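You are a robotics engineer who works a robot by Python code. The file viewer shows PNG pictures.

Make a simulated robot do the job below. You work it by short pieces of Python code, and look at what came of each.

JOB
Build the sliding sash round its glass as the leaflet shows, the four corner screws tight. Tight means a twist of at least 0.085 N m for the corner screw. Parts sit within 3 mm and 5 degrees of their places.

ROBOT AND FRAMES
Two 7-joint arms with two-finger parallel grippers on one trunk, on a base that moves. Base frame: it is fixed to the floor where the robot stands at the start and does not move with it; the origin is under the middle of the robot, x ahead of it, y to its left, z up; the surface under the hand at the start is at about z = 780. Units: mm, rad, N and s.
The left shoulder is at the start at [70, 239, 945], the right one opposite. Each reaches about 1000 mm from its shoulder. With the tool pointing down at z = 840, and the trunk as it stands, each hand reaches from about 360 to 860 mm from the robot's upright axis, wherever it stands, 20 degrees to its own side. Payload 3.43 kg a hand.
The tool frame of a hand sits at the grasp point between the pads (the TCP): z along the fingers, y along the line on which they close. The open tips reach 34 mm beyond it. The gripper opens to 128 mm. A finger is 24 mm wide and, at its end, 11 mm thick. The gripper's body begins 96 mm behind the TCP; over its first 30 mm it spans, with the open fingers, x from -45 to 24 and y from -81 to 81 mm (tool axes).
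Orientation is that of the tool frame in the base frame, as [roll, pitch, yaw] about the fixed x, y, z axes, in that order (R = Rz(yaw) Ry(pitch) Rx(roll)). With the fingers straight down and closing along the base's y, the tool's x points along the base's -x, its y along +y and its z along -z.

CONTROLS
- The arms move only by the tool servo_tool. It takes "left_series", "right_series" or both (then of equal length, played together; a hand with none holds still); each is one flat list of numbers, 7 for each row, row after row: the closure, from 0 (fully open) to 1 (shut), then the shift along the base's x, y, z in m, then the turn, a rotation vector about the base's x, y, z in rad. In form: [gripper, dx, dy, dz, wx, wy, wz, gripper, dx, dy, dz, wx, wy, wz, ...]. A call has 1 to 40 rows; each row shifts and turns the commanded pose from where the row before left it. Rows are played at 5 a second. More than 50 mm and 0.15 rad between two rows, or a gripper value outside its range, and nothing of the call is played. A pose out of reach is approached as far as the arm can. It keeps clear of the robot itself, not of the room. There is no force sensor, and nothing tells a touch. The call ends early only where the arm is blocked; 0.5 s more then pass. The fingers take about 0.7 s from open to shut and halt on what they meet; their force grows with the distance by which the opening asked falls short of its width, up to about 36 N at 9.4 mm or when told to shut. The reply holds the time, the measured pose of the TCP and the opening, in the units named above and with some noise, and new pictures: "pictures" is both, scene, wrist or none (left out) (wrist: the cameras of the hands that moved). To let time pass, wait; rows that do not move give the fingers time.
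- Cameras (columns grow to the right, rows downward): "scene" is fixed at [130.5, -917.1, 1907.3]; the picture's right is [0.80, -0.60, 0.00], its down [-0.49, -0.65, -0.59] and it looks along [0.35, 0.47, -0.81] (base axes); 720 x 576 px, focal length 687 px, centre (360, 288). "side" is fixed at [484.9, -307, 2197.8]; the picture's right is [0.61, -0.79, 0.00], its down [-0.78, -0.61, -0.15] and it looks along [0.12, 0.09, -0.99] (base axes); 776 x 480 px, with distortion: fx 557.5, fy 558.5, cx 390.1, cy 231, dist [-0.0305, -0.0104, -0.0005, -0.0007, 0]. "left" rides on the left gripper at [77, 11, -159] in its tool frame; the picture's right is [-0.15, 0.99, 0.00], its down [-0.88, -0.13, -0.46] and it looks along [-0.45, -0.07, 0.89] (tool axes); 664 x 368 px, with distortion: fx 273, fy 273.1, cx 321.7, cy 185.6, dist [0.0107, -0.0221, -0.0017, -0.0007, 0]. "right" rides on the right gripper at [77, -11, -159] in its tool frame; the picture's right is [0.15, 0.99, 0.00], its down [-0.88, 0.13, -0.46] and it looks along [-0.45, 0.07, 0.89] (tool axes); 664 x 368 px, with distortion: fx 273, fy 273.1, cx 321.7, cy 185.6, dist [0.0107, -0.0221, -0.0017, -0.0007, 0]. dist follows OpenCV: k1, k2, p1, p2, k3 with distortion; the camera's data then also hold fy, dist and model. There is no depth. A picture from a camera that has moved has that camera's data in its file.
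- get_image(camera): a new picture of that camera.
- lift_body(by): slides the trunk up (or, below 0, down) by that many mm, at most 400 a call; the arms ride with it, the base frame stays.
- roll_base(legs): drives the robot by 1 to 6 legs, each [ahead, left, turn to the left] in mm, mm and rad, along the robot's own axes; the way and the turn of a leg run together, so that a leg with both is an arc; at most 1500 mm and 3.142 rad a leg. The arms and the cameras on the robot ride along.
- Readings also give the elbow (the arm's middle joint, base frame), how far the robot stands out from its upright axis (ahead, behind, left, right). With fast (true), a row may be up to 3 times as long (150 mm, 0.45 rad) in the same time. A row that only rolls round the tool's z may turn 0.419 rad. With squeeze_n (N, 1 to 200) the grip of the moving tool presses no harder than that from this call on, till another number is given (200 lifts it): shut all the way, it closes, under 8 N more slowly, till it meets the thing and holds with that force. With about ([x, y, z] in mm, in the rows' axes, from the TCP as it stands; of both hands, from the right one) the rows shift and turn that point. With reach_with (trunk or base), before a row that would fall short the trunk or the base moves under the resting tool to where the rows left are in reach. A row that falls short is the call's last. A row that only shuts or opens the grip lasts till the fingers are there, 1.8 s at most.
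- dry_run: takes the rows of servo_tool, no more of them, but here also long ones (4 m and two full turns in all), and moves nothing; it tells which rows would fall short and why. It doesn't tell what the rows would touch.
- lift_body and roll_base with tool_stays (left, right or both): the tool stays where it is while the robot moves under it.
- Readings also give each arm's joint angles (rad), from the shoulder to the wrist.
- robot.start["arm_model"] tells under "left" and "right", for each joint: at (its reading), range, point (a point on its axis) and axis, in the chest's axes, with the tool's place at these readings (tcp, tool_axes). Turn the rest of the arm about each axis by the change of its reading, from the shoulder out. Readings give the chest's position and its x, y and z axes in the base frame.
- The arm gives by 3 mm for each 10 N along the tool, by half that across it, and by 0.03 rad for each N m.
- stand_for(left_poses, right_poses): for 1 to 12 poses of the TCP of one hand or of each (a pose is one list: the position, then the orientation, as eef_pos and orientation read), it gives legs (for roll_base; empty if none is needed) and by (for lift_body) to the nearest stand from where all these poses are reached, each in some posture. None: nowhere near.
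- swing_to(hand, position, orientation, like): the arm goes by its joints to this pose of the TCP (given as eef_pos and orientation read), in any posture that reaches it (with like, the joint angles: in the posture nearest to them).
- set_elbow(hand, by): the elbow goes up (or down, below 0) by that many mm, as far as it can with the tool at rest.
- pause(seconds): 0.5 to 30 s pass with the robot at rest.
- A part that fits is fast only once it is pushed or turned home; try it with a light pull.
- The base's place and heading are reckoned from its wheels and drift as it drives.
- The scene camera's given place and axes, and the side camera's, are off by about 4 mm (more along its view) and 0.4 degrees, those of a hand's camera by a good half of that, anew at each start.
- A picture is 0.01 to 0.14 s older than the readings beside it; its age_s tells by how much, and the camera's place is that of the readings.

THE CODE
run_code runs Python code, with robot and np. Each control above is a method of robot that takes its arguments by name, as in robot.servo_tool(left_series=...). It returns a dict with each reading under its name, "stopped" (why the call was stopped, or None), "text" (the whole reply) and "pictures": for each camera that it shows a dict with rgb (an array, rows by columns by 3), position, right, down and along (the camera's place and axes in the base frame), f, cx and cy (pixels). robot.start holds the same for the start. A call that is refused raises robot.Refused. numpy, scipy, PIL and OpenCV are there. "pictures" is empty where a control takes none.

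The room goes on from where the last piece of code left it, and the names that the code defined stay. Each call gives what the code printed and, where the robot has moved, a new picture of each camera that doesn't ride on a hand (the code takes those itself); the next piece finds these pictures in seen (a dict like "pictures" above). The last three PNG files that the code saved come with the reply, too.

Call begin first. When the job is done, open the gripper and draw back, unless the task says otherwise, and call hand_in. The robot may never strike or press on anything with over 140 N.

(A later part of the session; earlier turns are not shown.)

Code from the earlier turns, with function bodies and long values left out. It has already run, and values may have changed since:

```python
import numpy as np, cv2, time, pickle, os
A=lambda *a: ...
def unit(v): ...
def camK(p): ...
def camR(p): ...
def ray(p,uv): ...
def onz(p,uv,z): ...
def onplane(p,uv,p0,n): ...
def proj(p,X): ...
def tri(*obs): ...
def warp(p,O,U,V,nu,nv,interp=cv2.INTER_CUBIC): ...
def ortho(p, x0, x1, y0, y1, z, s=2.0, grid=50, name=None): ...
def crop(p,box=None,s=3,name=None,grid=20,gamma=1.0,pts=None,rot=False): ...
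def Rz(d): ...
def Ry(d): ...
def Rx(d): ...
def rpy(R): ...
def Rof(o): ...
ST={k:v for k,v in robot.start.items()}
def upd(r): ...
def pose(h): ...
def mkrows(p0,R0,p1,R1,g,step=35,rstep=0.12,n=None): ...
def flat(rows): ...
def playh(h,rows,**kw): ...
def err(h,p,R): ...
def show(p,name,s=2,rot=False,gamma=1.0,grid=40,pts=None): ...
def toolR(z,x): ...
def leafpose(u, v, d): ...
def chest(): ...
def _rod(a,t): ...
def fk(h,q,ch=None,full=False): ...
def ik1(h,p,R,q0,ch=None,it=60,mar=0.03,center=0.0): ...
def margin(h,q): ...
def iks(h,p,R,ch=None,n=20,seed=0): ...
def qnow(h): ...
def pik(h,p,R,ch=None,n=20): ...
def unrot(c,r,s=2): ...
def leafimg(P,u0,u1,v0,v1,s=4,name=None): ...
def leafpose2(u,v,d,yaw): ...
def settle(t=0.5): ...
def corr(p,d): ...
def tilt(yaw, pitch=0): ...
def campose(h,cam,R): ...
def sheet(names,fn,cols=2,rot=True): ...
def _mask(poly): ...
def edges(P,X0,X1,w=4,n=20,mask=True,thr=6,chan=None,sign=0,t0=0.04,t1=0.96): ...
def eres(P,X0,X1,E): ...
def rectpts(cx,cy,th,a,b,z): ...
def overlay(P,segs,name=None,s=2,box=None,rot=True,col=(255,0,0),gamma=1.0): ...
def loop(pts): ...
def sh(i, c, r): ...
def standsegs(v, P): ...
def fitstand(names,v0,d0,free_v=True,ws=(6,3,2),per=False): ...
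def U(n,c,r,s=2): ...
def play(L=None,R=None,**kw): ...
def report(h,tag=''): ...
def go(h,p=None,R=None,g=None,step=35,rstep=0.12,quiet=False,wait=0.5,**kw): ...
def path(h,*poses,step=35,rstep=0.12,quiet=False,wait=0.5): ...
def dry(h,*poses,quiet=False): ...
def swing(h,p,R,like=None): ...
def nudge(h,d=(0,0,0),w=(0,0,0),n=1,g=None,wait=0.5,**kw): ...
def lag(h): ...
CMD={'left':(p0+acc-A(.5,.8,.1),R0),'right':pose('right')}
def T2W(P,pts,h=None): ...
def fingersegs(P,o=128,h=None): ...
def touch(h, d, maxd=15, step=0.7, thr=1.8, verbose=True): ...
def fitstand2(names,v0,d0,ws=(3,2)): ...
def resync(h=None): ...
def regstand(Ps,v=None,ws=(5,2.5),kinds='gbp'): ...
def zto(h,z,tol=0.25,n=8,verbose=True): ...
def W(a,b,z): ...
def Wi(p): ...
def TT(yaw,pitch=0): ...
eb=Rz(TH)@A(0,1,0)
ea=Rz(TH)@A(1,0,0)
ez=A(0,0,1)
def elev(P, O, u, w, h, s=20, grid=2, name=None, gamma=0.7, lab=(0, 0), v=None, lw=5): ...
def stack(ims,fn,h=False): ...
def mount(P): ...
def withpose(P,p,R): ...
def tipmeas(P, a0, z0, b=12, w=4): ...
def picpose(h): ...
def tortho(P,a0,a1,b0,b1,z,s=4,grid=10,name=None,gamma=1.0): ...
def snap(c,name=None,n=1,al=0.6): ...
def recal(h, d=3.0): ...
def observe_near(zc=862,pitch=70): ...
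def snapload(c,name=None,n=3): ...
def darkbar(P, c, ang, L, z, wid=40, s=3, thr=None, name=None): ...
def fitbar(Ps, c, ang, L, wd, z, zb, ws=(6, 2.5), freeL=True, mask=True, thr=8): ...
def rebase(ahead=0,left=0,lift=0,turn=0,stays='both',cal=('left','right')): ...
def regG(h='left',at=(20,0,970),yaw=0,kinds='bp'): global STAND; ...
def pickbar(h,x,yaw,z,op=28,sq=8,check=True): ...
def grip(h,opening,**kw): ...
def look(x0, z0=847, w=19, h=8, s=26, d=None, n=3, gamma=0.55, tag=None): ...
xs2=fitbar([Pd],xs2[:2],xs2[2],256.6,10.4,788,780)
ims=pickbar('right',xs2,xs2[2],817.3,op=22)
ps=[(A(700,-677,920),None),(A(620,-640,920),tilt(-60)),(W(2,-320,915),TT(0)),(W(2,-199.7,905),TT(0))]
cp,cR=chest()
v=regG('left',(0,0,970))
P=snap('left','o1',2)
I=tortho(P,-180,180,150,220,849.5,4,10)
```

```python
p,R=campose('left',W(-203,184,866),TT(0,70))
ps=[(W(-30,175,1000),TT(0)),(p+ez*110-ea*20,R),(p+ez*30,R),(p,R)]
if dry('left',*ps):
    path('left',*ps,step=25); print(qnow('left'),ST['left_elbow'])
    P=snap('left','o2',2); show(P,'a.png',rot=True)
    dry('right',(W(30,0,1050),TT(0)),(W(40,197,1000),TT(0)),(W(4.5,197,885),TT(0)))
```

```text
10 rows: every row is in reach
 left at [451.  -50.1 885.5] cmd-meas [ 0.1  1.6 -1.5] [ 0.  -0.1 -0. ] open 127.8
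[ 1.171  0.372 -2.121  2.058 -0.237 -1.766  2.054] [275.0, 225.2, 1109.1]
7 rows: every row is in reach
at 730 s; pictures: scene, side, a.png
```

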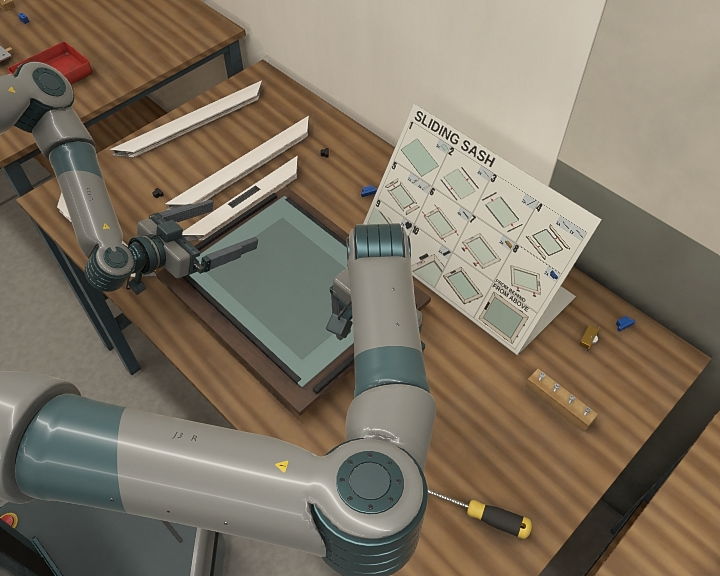

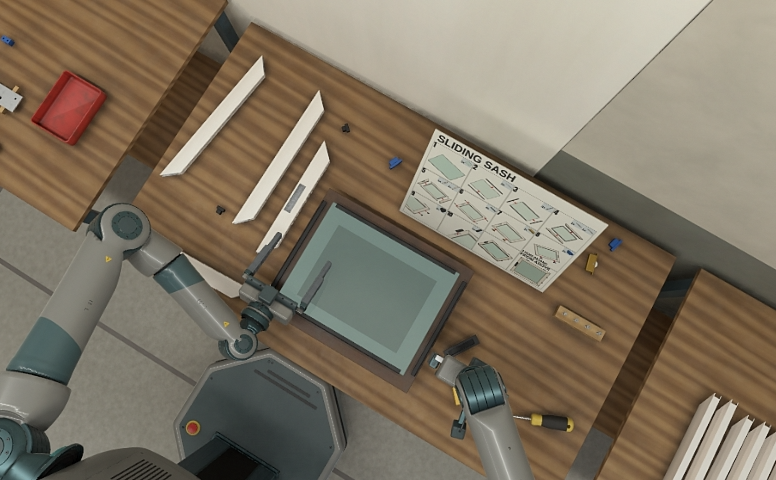

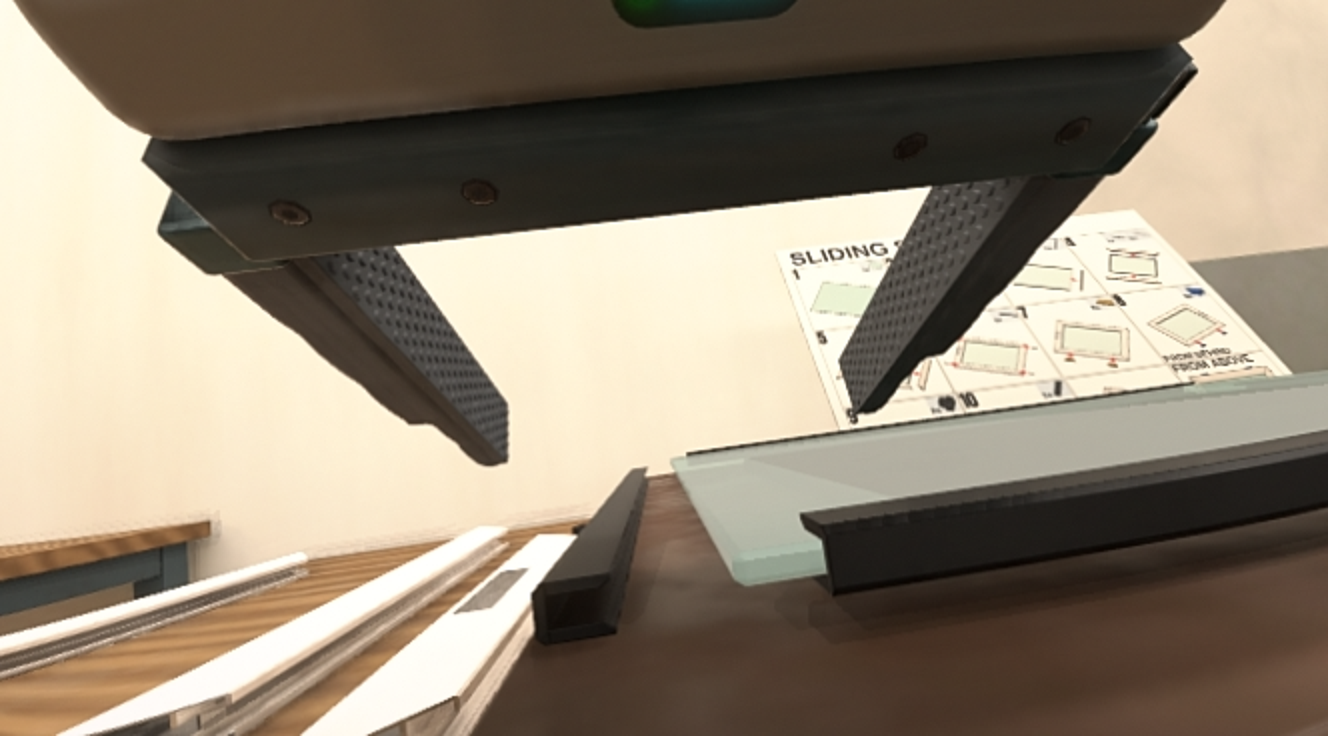

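```python
OBS=dict(h='left',n=eb,t=-ea,d=124)
c=CMD['left'][0]; go('left',A(c[0],c[1],878),step=3)
pt=touch('left',(0,0,-1),thr=2.5,step=1.2,maxd=14)
grip('right',13.5)
path('right',(W(30,0,1050),TT(0)),(W(30,197,1000),TT(-0.5)),(W(4.5,197,900),None),step=25)
go('right',W(4.5,197,885),step=5)
print(Wi(snap('left',al=0)['position']))
stack([look(189,d=123),look(189,849,d=8,w=38,h=16,s=13)],'a.png')
```

```text
left at [450.4 -48.5 879.9] cmd-meas [ 0.7 -0.  -1.9] [ 0.  -0.1 -0. ] open 127.8
[(-877.2, 0.4), (-877.2, 1.6), (-875.5, 1.1), (-875.1, 1.9), (-873.7, 1.7), (-872.9, 2.1), (-872.5, 2.9), (-871.7, 3.3), (-871.2, 4.0)]
right opening 14.1
 right at [479.8 -19.2 899.7] cmd-meas [-0.4 -1.3  0.3] [0.  0.4 0. ] open 14.1
 right at [478.5 -21.2 885.2] cmd-meas [ 0.9  0.7 -0.2] [0.  0.4 0. ] open 14.1
[-203.56   184.259  849.122]
at 751 s; pictures: scene, side, a.png
```

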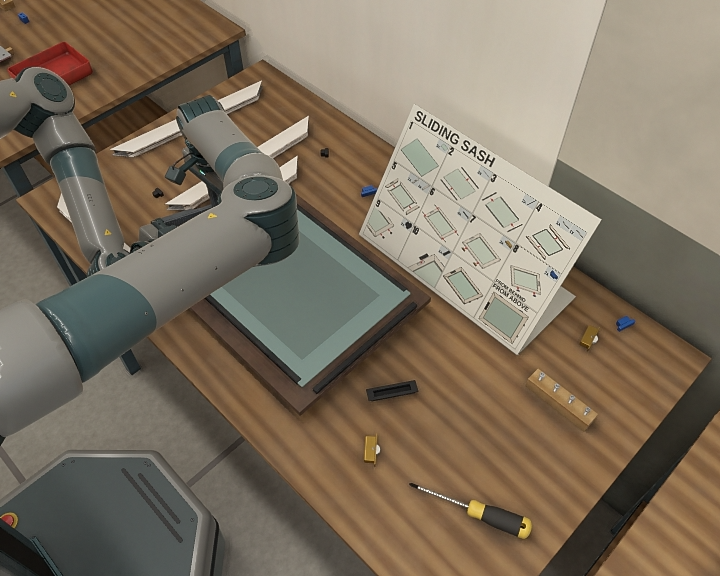

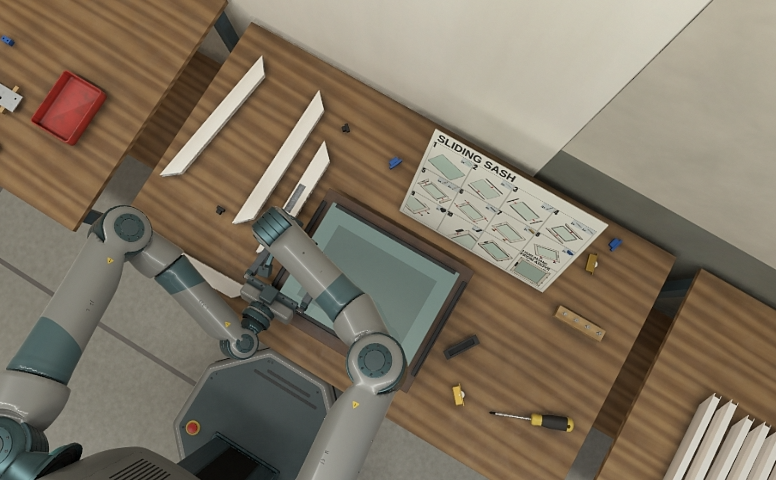

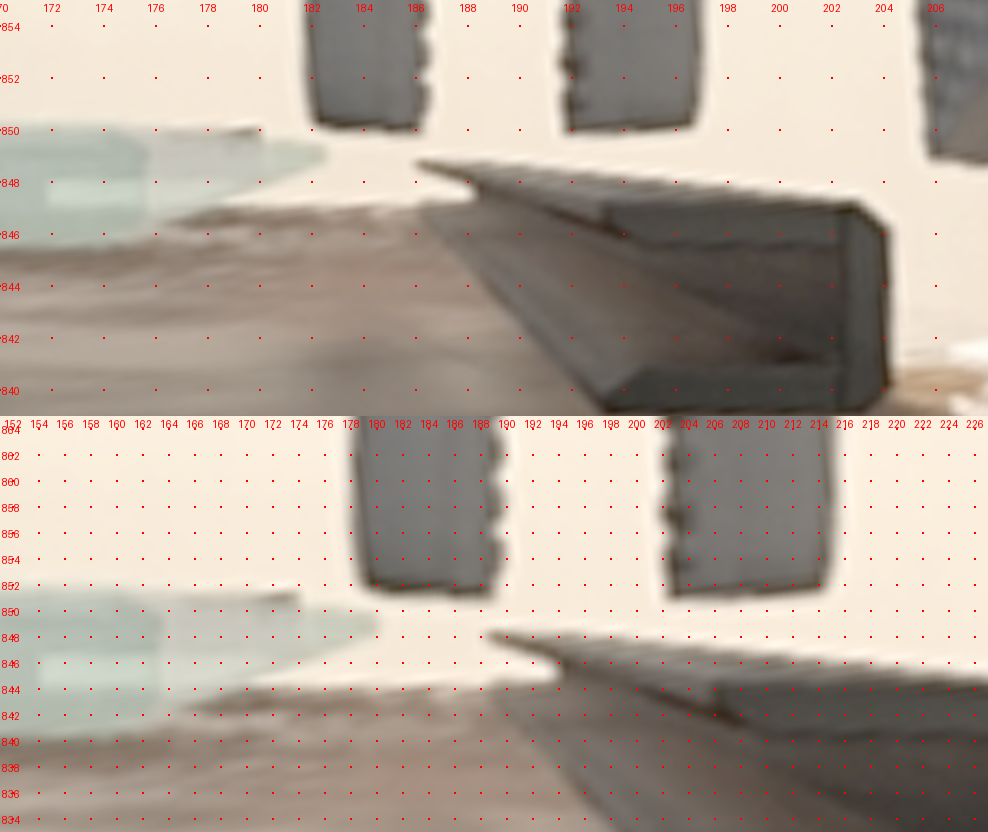

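```python
go('right',W(4.5,198.8,883),step=3); go('right',W(4.5,198.8,880.05),step=2)
grip('right',0,squeeze_n=6); ims=[look(189,849,d=8,w=38,h=12,s=13)]
go('right',W(4.5,198.8,884.8),step=1.6)
go('right',W(1.9,185.5,884.8),TT(0),step=3); OBS['d']=126.5
ims+=[look(180,848.5,h=6),look(180,849,d=10,w=38,h=12,s=13)]
stack(ims,'a.png')
```

```text
right at [478.8 -19.3 883.3] cmd-meas [ 0.3  0.6 -0.3] [0.  0.4 0. ] open 14.1
 right at [479.9 -20.6 879.4] cmd-meas [-0.8  1.9  0.6] [0.1 0.3 0.1] open 14.1
right opening 10.4
 right at [479.6 -20.5 883.8] cmd-meas [-0.5  1.8  1. ] [0.1 0.2 0.1] open 10.4
 right at [477.3 -32.3 885. ] cmd-meas [ 1.   0.1 -0.2] [0.3 0.2 0. ] open 10.4
at 758 s; pictures: scene, side, a.png
```

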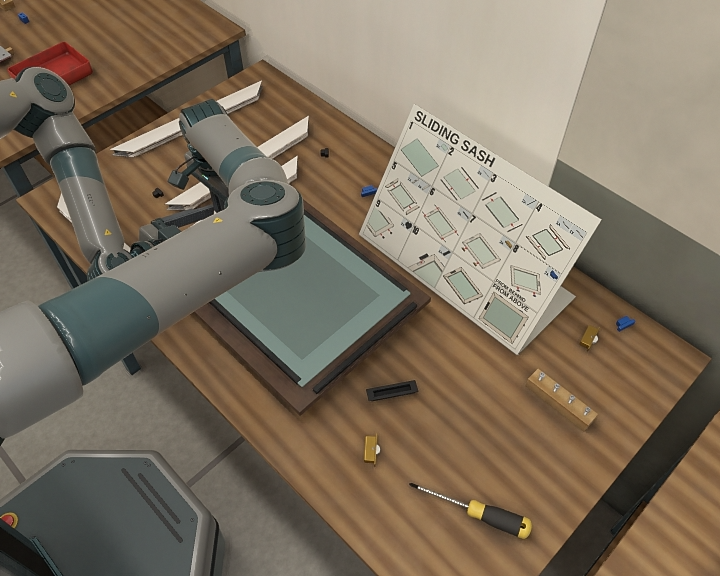

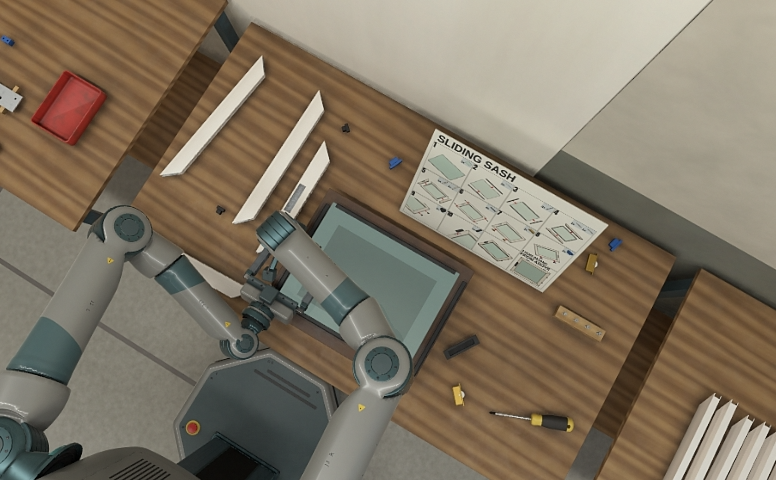

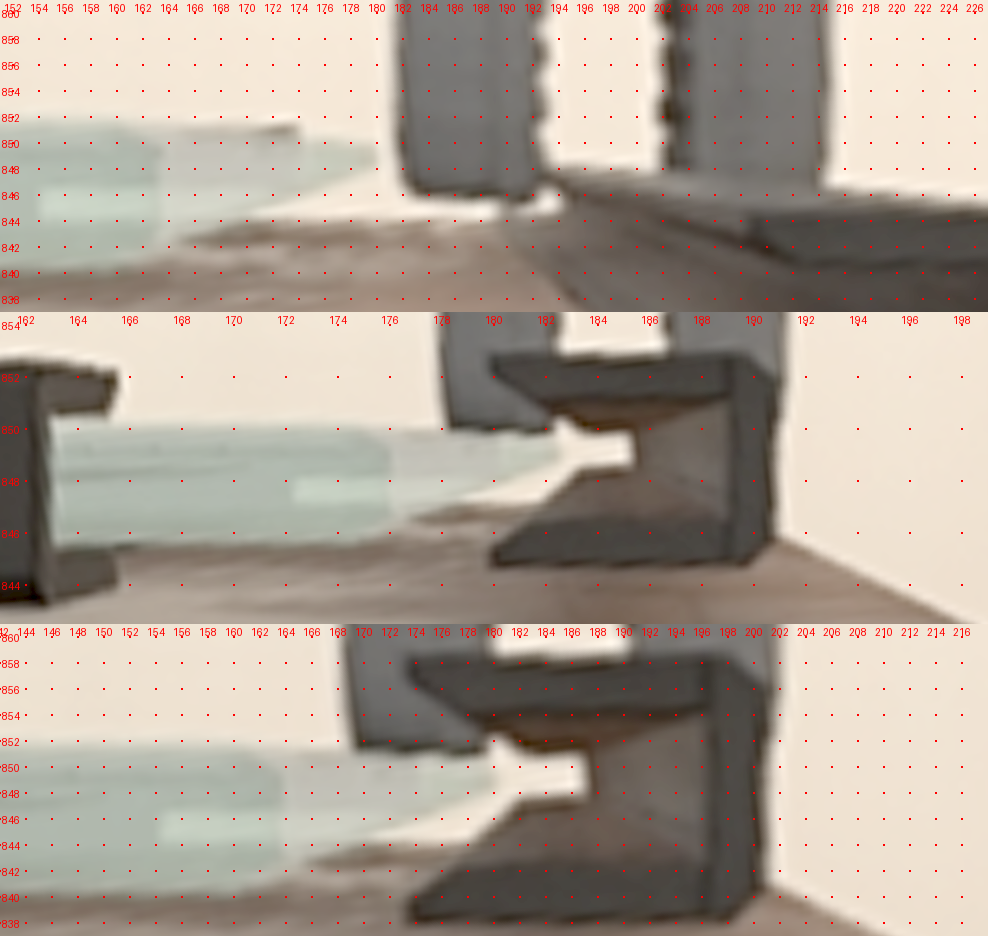

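```python
ims=[]
for b in (183.5,180.5,177.5,174.5):
    go('right',W(1.9,b,884.1),step=2); ims.append(look(178,848.5,h=6))
stack(ims,'a.png')
```

```text
right at [477.4 -34.3 885.4] cmd-meas [ 1.2  0.1 -1.3] [0.2 0.2 0. ] open 10.4
 right at [478.4 -36.8 884.7] cmd-meas [ 0.6 -0.4 -0.6] [0.2 0.1 0. ] open 10.3
 right at [478.5 -38.2 885.1] cmd-meas [ 0.9 -1.9 -1. ] [-0.2  0.1  0. ] open 10.3
 right at [478.5 -38.6 885.2] cmd-meas [ 1.3 -4.5 -1.1] [-0.6  0.1  0.1] open 10.3
at 763 s; pictures: scene, side, a.png
```

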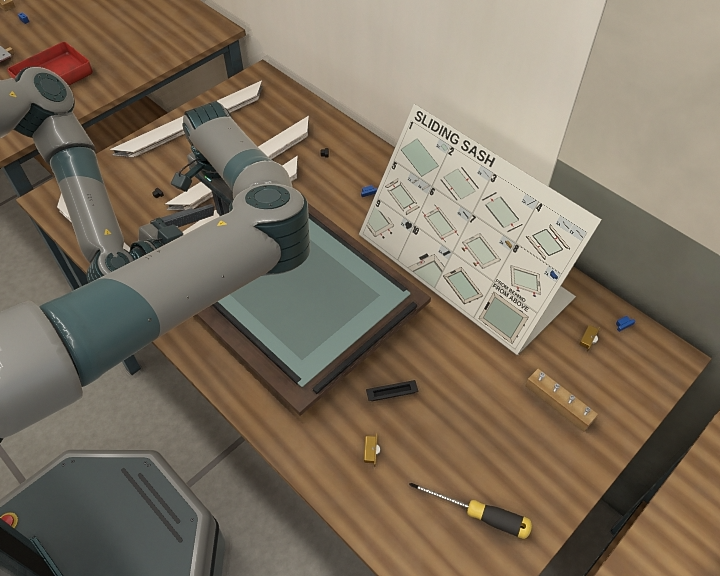

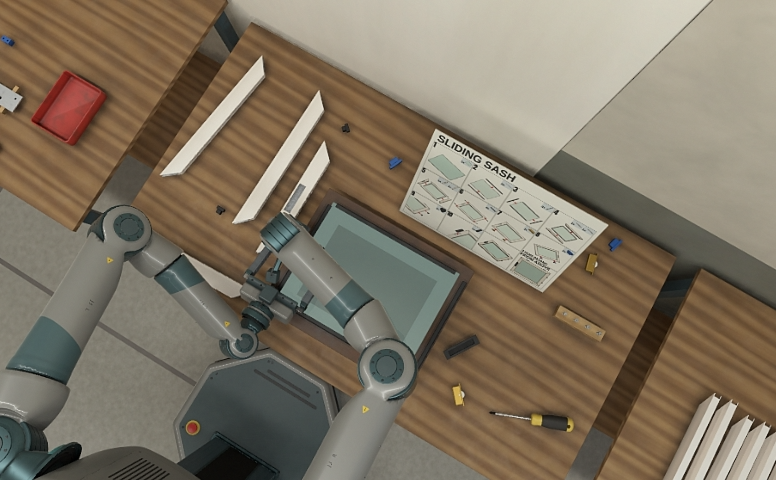

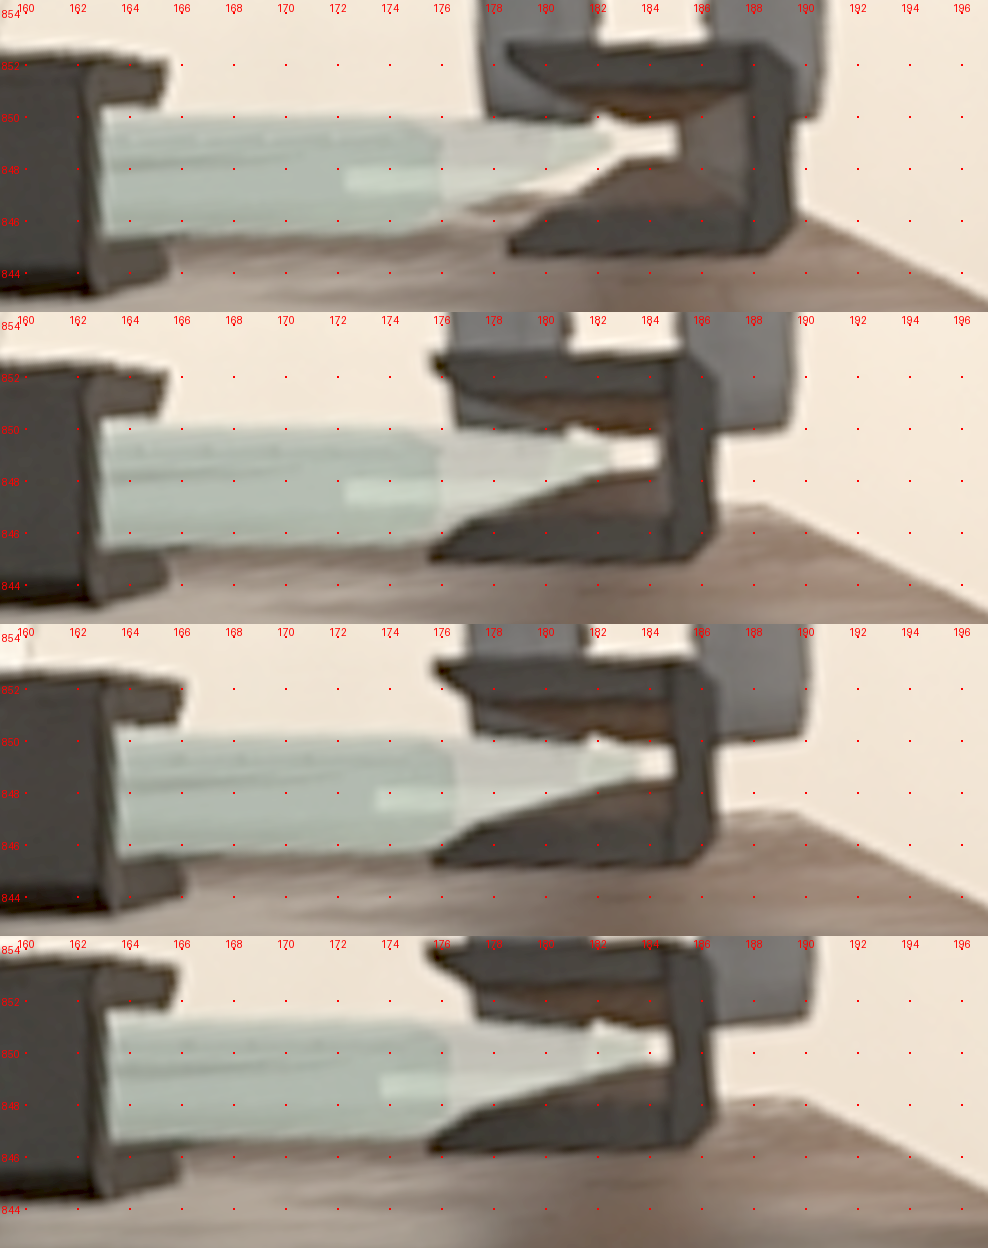

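```python
ims=[]
go('right',W(1.9,184,884.1),step=3); ims.append(look(178,848.5,h=6))
go('right',W(1.9,184,882.8),step=3); ims.append(look(178,848.5,h=6))
stack(ims,'a.png')
```

```text
right at [478.9 -37.5 884.3] cmd-meas [-0.4  3.8 -0.2] [ 0.3  0.  -0. ] open 10.4
 right at [478.6 -36.  885.4] cmd-meas [-0.1  2.3 -2.6] [ 0.3  0.  -0. ] open 10.4
at 765 s; pictures: scene, side, a.png
```

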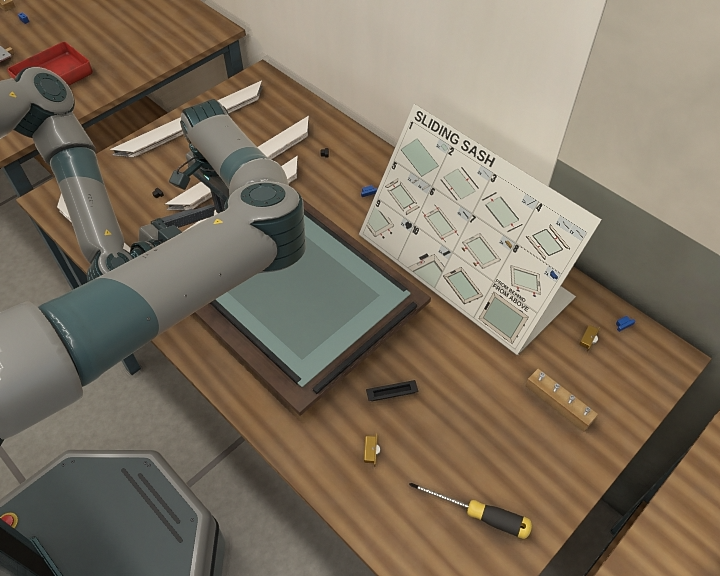

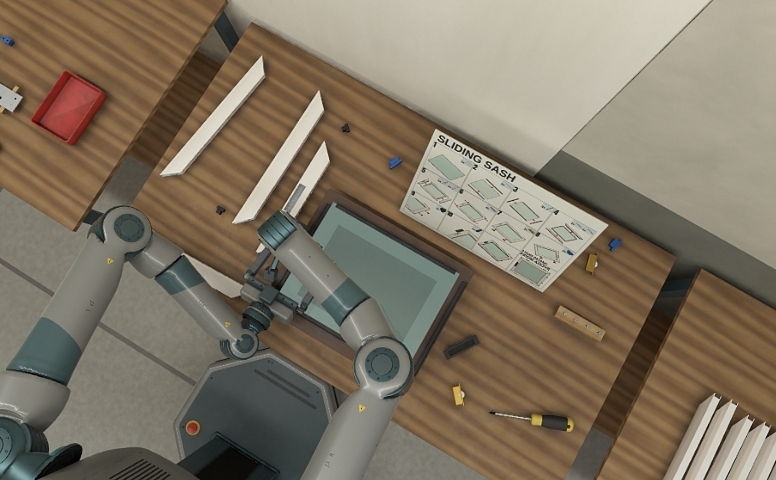

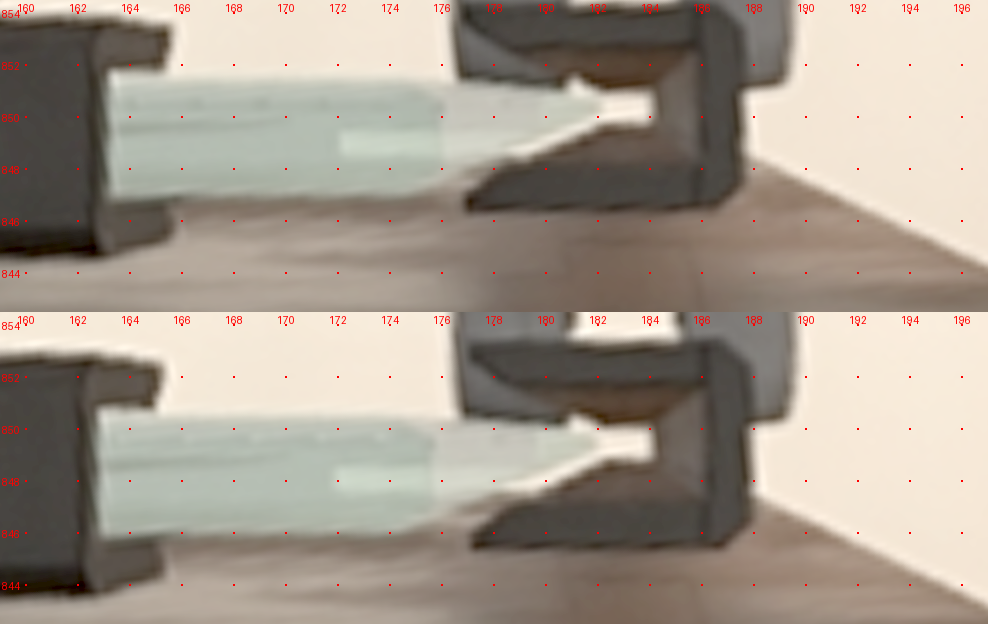

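```python
go('right',W(1.9,184,887),step=2); go('right',W(1.9,198.8,887),step=4); go('right',W(1.9,198.8,880.0),step=2)
grip('right',13.5)
go('right',W(1.9,198.8,884),step=3); go('right',W(1.9,198.8,881.05),step=2)
grip('right',0,squeeze_n=6); ims=[look(189,849,d=10,w=38,h=12,s=13)]
go('right',W(1.9,198.8,885.6),step=1.6)
go('right',W(1.9,184.5,885.6),step=3)
ims+=[look(178,848.5,h=6)]
stack(ims,'a.png')
```

```text
right at [478.3 -33.9 886.7] cmd-meas [0.2 0.2 0.3] [ 0.   0.1 -0.1] open 10.4
 right at [476.3 -18.3 887.3] cmd-meas [ 0.2 -0.7 -0.3] [0.1 0.1 0. ] open 10.4
 right at [477.6 -18.6 880. ] cmd-meas [-1.1 -0.4 -0. ] [0.1 0.1 0. ] open 10.4
right opening 13.5
 right at [475.8 -20.2 883.5] cmd-meas [0.7 1.2 0.5] [0.2 0.1 0. ] open 13.5
 right at [475.4 -21.1 881.8] cmd-meas [ 1.1  2.1 -0.8] [0.2 0.1 0. ] open 13.5
right opening 0.0
 right at [476.4 -20.5 885.6] cmd-meas [ 0.1  1.5 -0. ] [ 0.3  0.  -0.1] open 0.0
 right at [478.3 -33.2 884.4] cmd-meas [ 0.2 -0.   1.2] [ 0.3  0.  -0.1] open 0.0
at 780 s; pictures: scene, side, a.png
```

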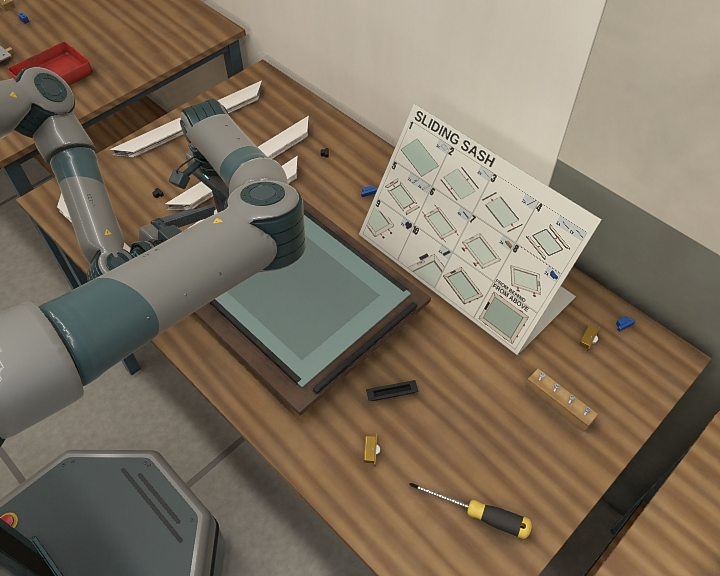

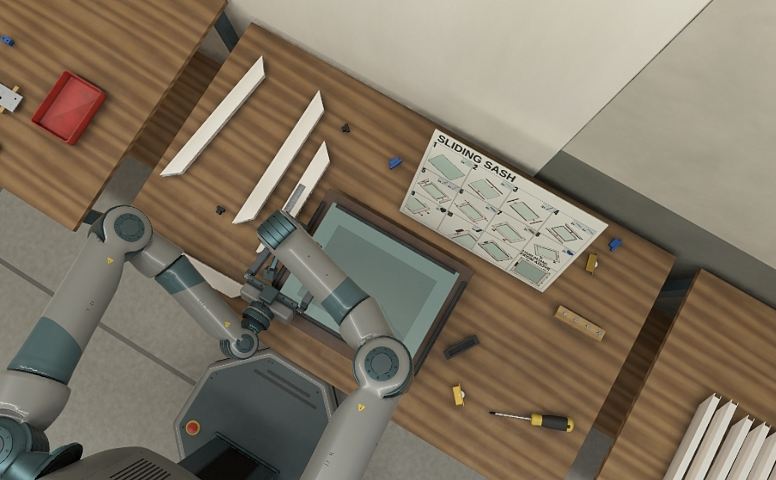

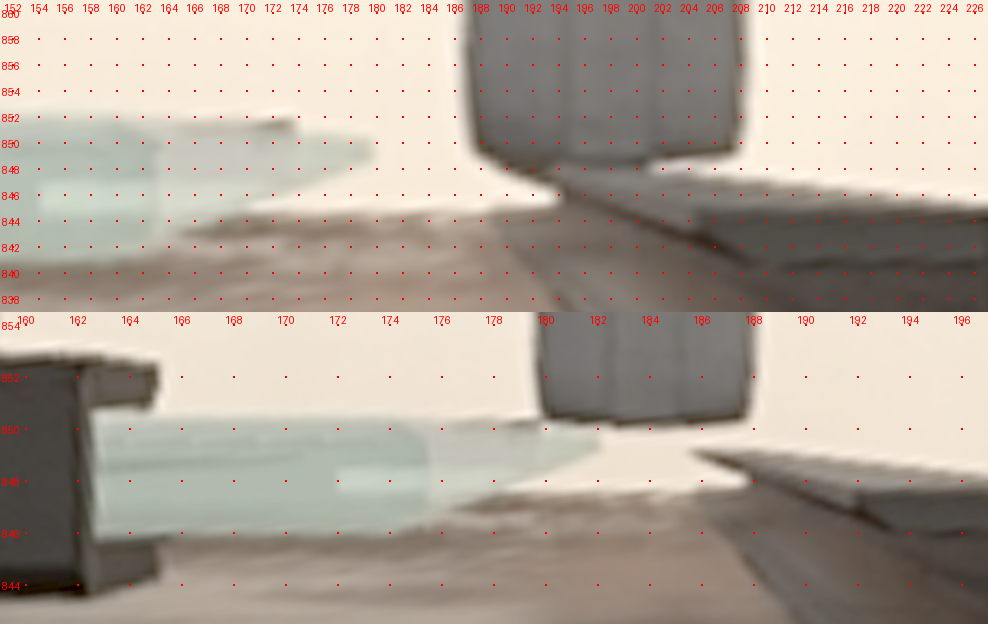

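```python
def secpt(P,x,z,d): o=OBS; return W(0,0,z)+o['n']*x+o['t']*d
def zedge(P,x0,x1,z,d,w=3,n=6):
    o=OBS; E=edges(P,secpt(P,x0,z,d),secpt(P,x1,z,d),w=w,n=n,mask=False,thr=3)
    return float(np.median(onplane(P,E[:,1:3],secpt(P,0,0,d),o['t'])[:,2])) if len(E) else np.nan
Pold=None
nudge('right',(0,0,4)); grip('right',13.5)
go('right',W(1.9,198,886),step=4); go('right',W(1.9,198,883),step=3)
for z in (880.6,):
    go('right',W(1.9,198,z),step=2.5); P=snap('left',None,4,al=0)
    print(z,'tip',zedge(P,181,187,846.8,10),'glass line',zedge(P,150,158,852,10))
look(189,849,d=10,w=38,h=12,s=13).save('a.png')
```

```text
right opening 12.8
 right at [476.6 -19.6 885.2] cmd-meas [ 0.1 -0.2  0.8] [ 0.3  0.  -0.1] open 12.8
 right at [476.9 -19.4 882.4] cmd-meas [-0.2 -0.4  0.6] [ 0.3 -0.1 -0.1] open 12.8
 right at [475.9 -18.6 879.9] cmd-meas [ 0.8 -1.2  0.7] [ 0.3 -0.1 -0.1] open 12.8
880.6 tip 846.1430697329698 glass line 852.046399394382
at 787 s; pictures: scene, side, a.png
```

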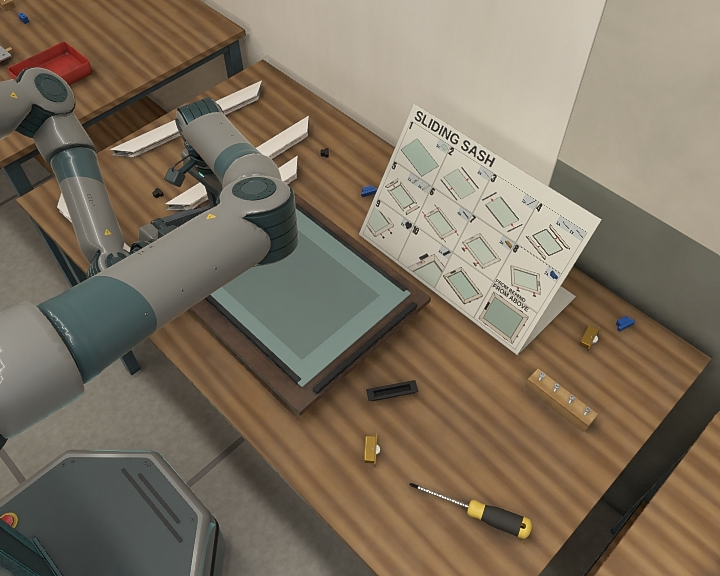

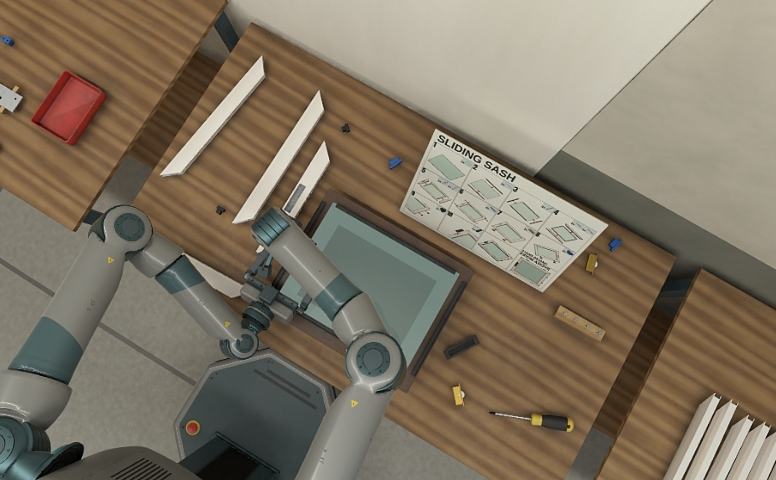

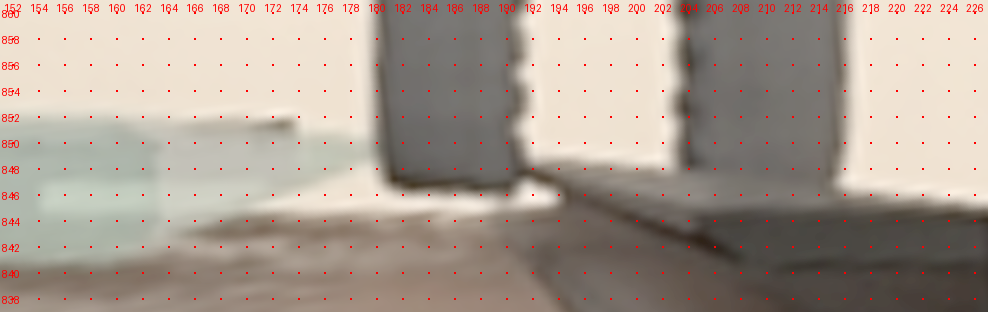

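```python
def settip(h,base,z,target,meas,tol=0.13,n=6):
    for i in range(n):
        go(h,base+ez*(z+3),step=3,quiet=True,wait=0); go(h,base+ez*z,step=1.5,quiet=True)
        v=meas(); print('cmd',round(z,2),'meas',round(v,2))
        if abs(v-target)<=tol: return z
        z+=0.8*(target-v)
    return z
def m1():
    P=snap('left',None,4,al=0); return zedge(P,181,187,846.8,10)-zedge(P,150,158,852,10)
zg=settip('right',W(1.9,198,0),881.0,-5.45,m1)
grip('right',0,squeeze_n=6); print(m1())
ims=[look(189,849,d=10,w=38,h=12,s=13)]
if ST['right_opening']>8:
    go('right',W(1.9,198,zg+4.7),step=1.6)
    go('right',W(1.9,184.5,zg+4.7),step=3)
    ims+=[look(178,848.5,h=6)]
stack(ims,'a.png')
```

```text
cmd 881.0 meas -5.35
right opening 10.5
-5.24981755785393
 right at [477.1 -19.8 885. ] cmd-meas [-0.4 -0.   0.7] [ 0.3  0.  -0.1] open 10.5
 right at [478.3 -34.6 885.3] cmd-meas [0.2 1.4 0.4] [ 0.3  0.  -0.1] open 10.5
at 794 s; pictures: scene, side, a.png
```

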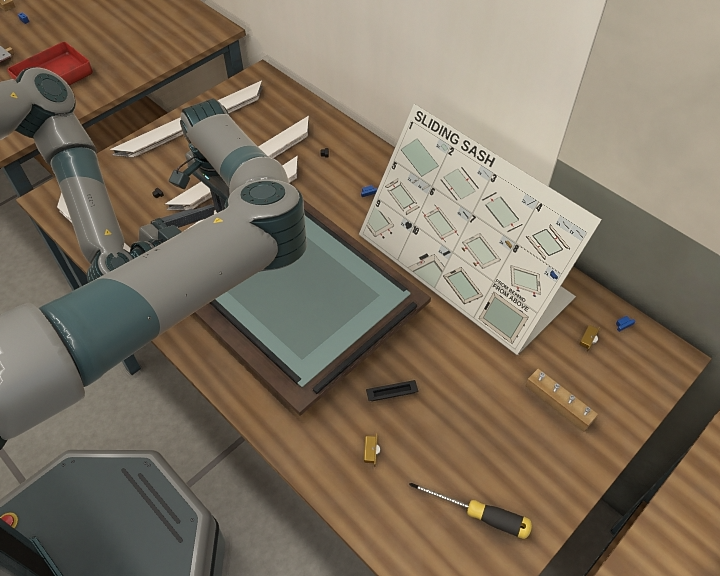

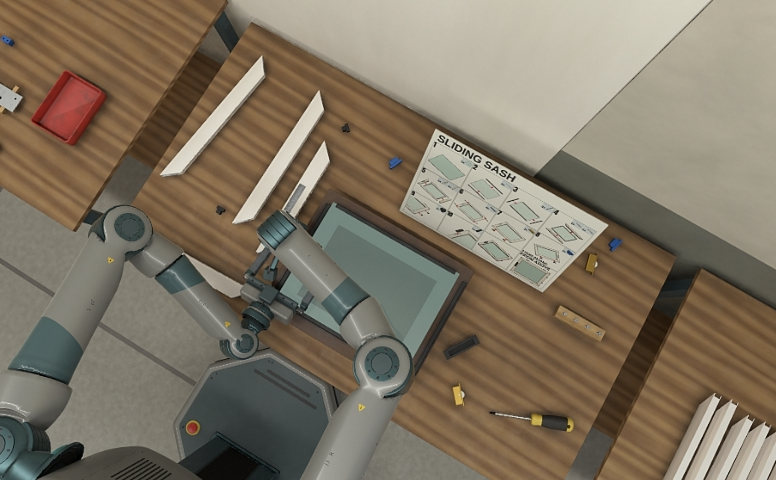

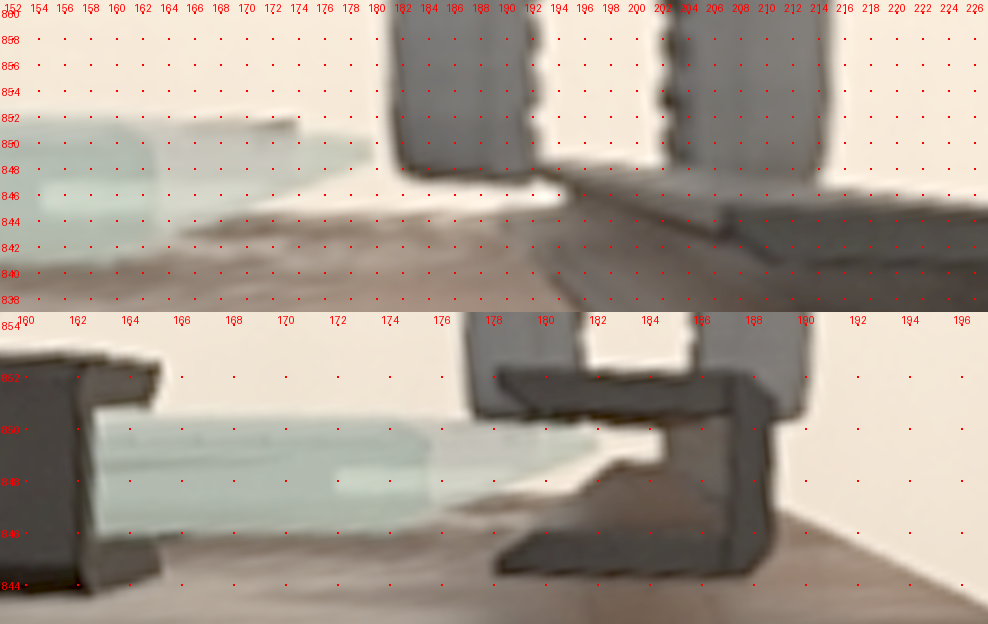

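```python
ims=[]
for b in (181,178,175,171.5):
    go('right',W(1.9,b,zg+4.7),step=1.6); ims.append(look(176,848.5,h=6))
stack(ims,'a.png')
```

```text
right at [479.9 -36.5 886.1] cmd-meas [-1.  -0.2 -0.4] [ 0.3  0.  -0.1] open 10.5
 right at [478.9 -41.2 886.2] cmd-meas [ 0.4  1.5 -0.5] [ 0.3  0.  -0.1] open 10.5
 right at [479.8 -42.8 885.4] cmd-meas [-0.1  0.2  0.3] [ 0.3  0.  -0.1] open 10.5
 right at [479.  -45.3 887.1] cmd-meas [ 1.2 -0.8 -1.4] [-0.2  0.2  0. ] open 10.5
at 799 s; pictures: scene, side, a.png
```

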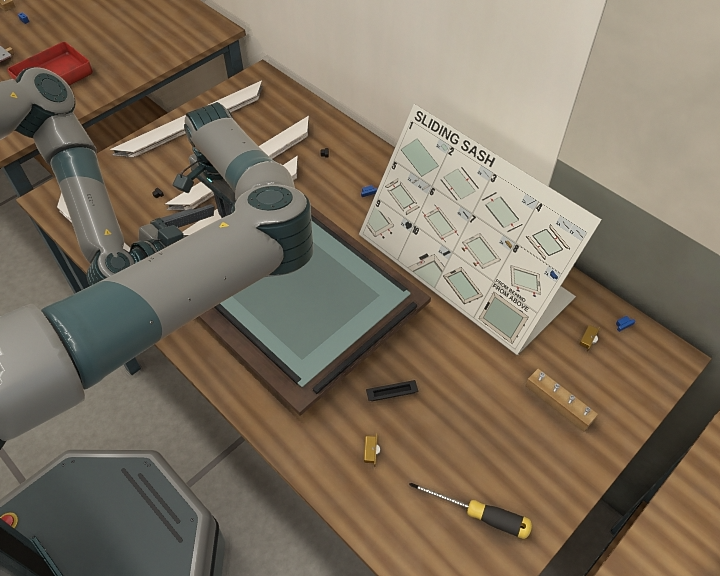

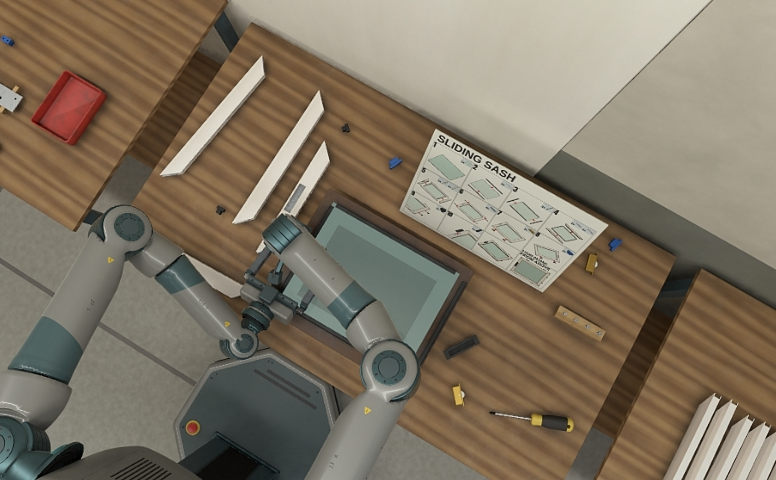

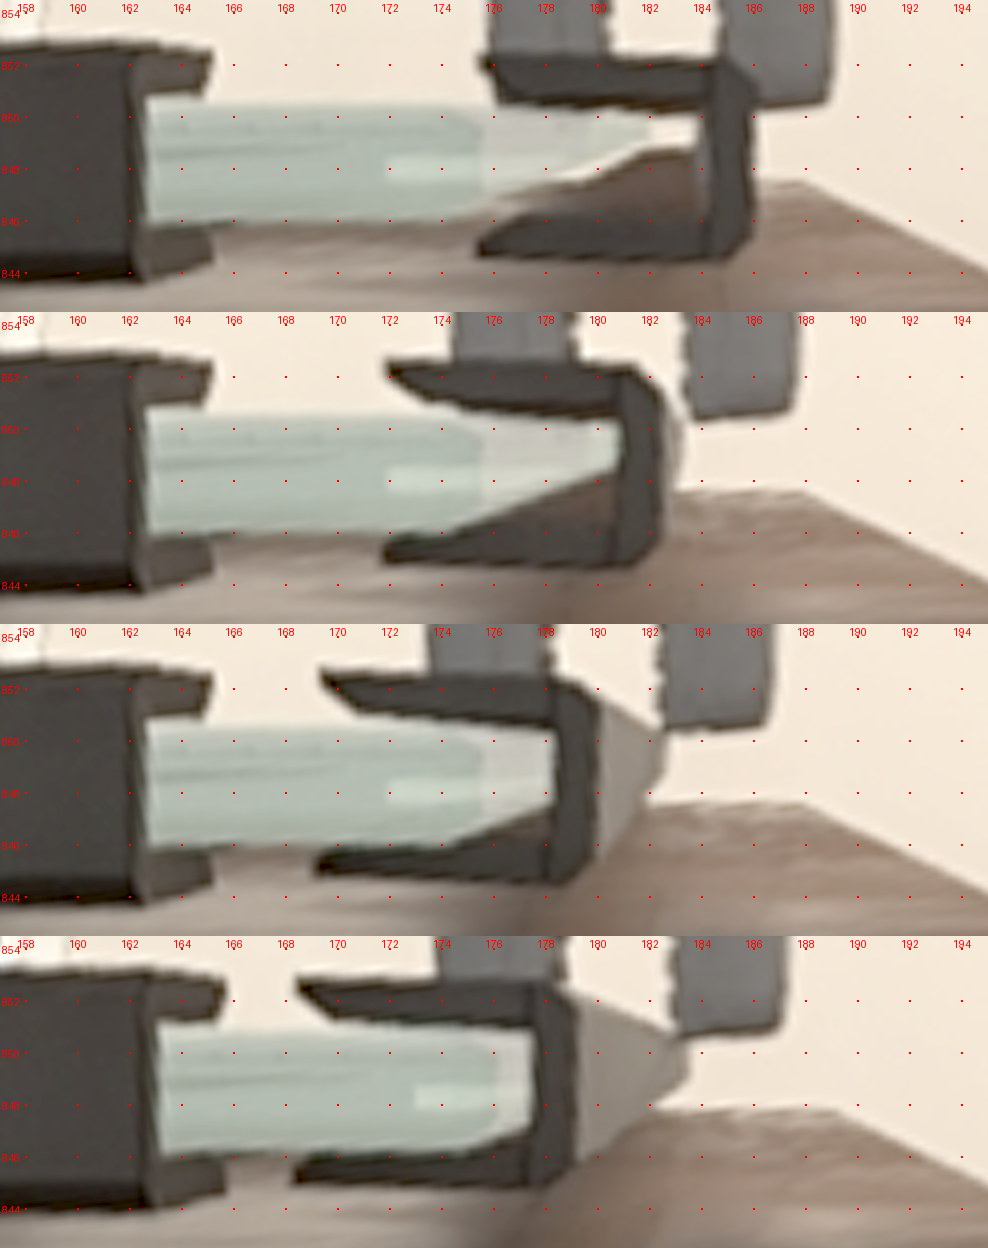

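```python
ims=[]
go('right',W(1.9,173.2,zg+4.7)); grip('right',14); go('right',W(1.9,173.2,896),step=4); ims.append(look(176,848.5,h=6))
grip('right',0,squeeze_n=200)
path('right',(W(1.9,198,896),None),(W(1.9,198,877.5),None),step=6)
go('right',W(1.9,186,877.5),step=2); ims.append(look(176,848.5,h=6))
go('right',W(1.9,198,877.5),step=3); ims.append(look(176,848.5,h=6))
stack(ims,'a.png')
```

```text
right at [479.  -45.3 887.1] cmd-meas [ 1.   0.9 -1.4] [-0.2  0.2  0. ] open 10.5
right opening 13.7
 right at [480.5 -45.4 895.5] cmd-meas [-0.5  1.   0.5] [-0.2  0.2  0. ] open 13.7
right opening 0.2
 right at [477.8 -21.3 878.7] cmd-meas [-1.1  1.5 -1.2] [-0.2  0.   0. ] open 0.2
 right at [478.6 -30.1 878.1] cmd-meas [-0.3 -1.6 -0.6] [-0.4  0.1 -0. ] open 0.2
 right at [475.4 -20.  877.1] cmd-meas [1.3 0.2 0.4] [-0.  -0.1 -0. ] open 0.2
at 811 s; pictures: scene, side, a.png
```

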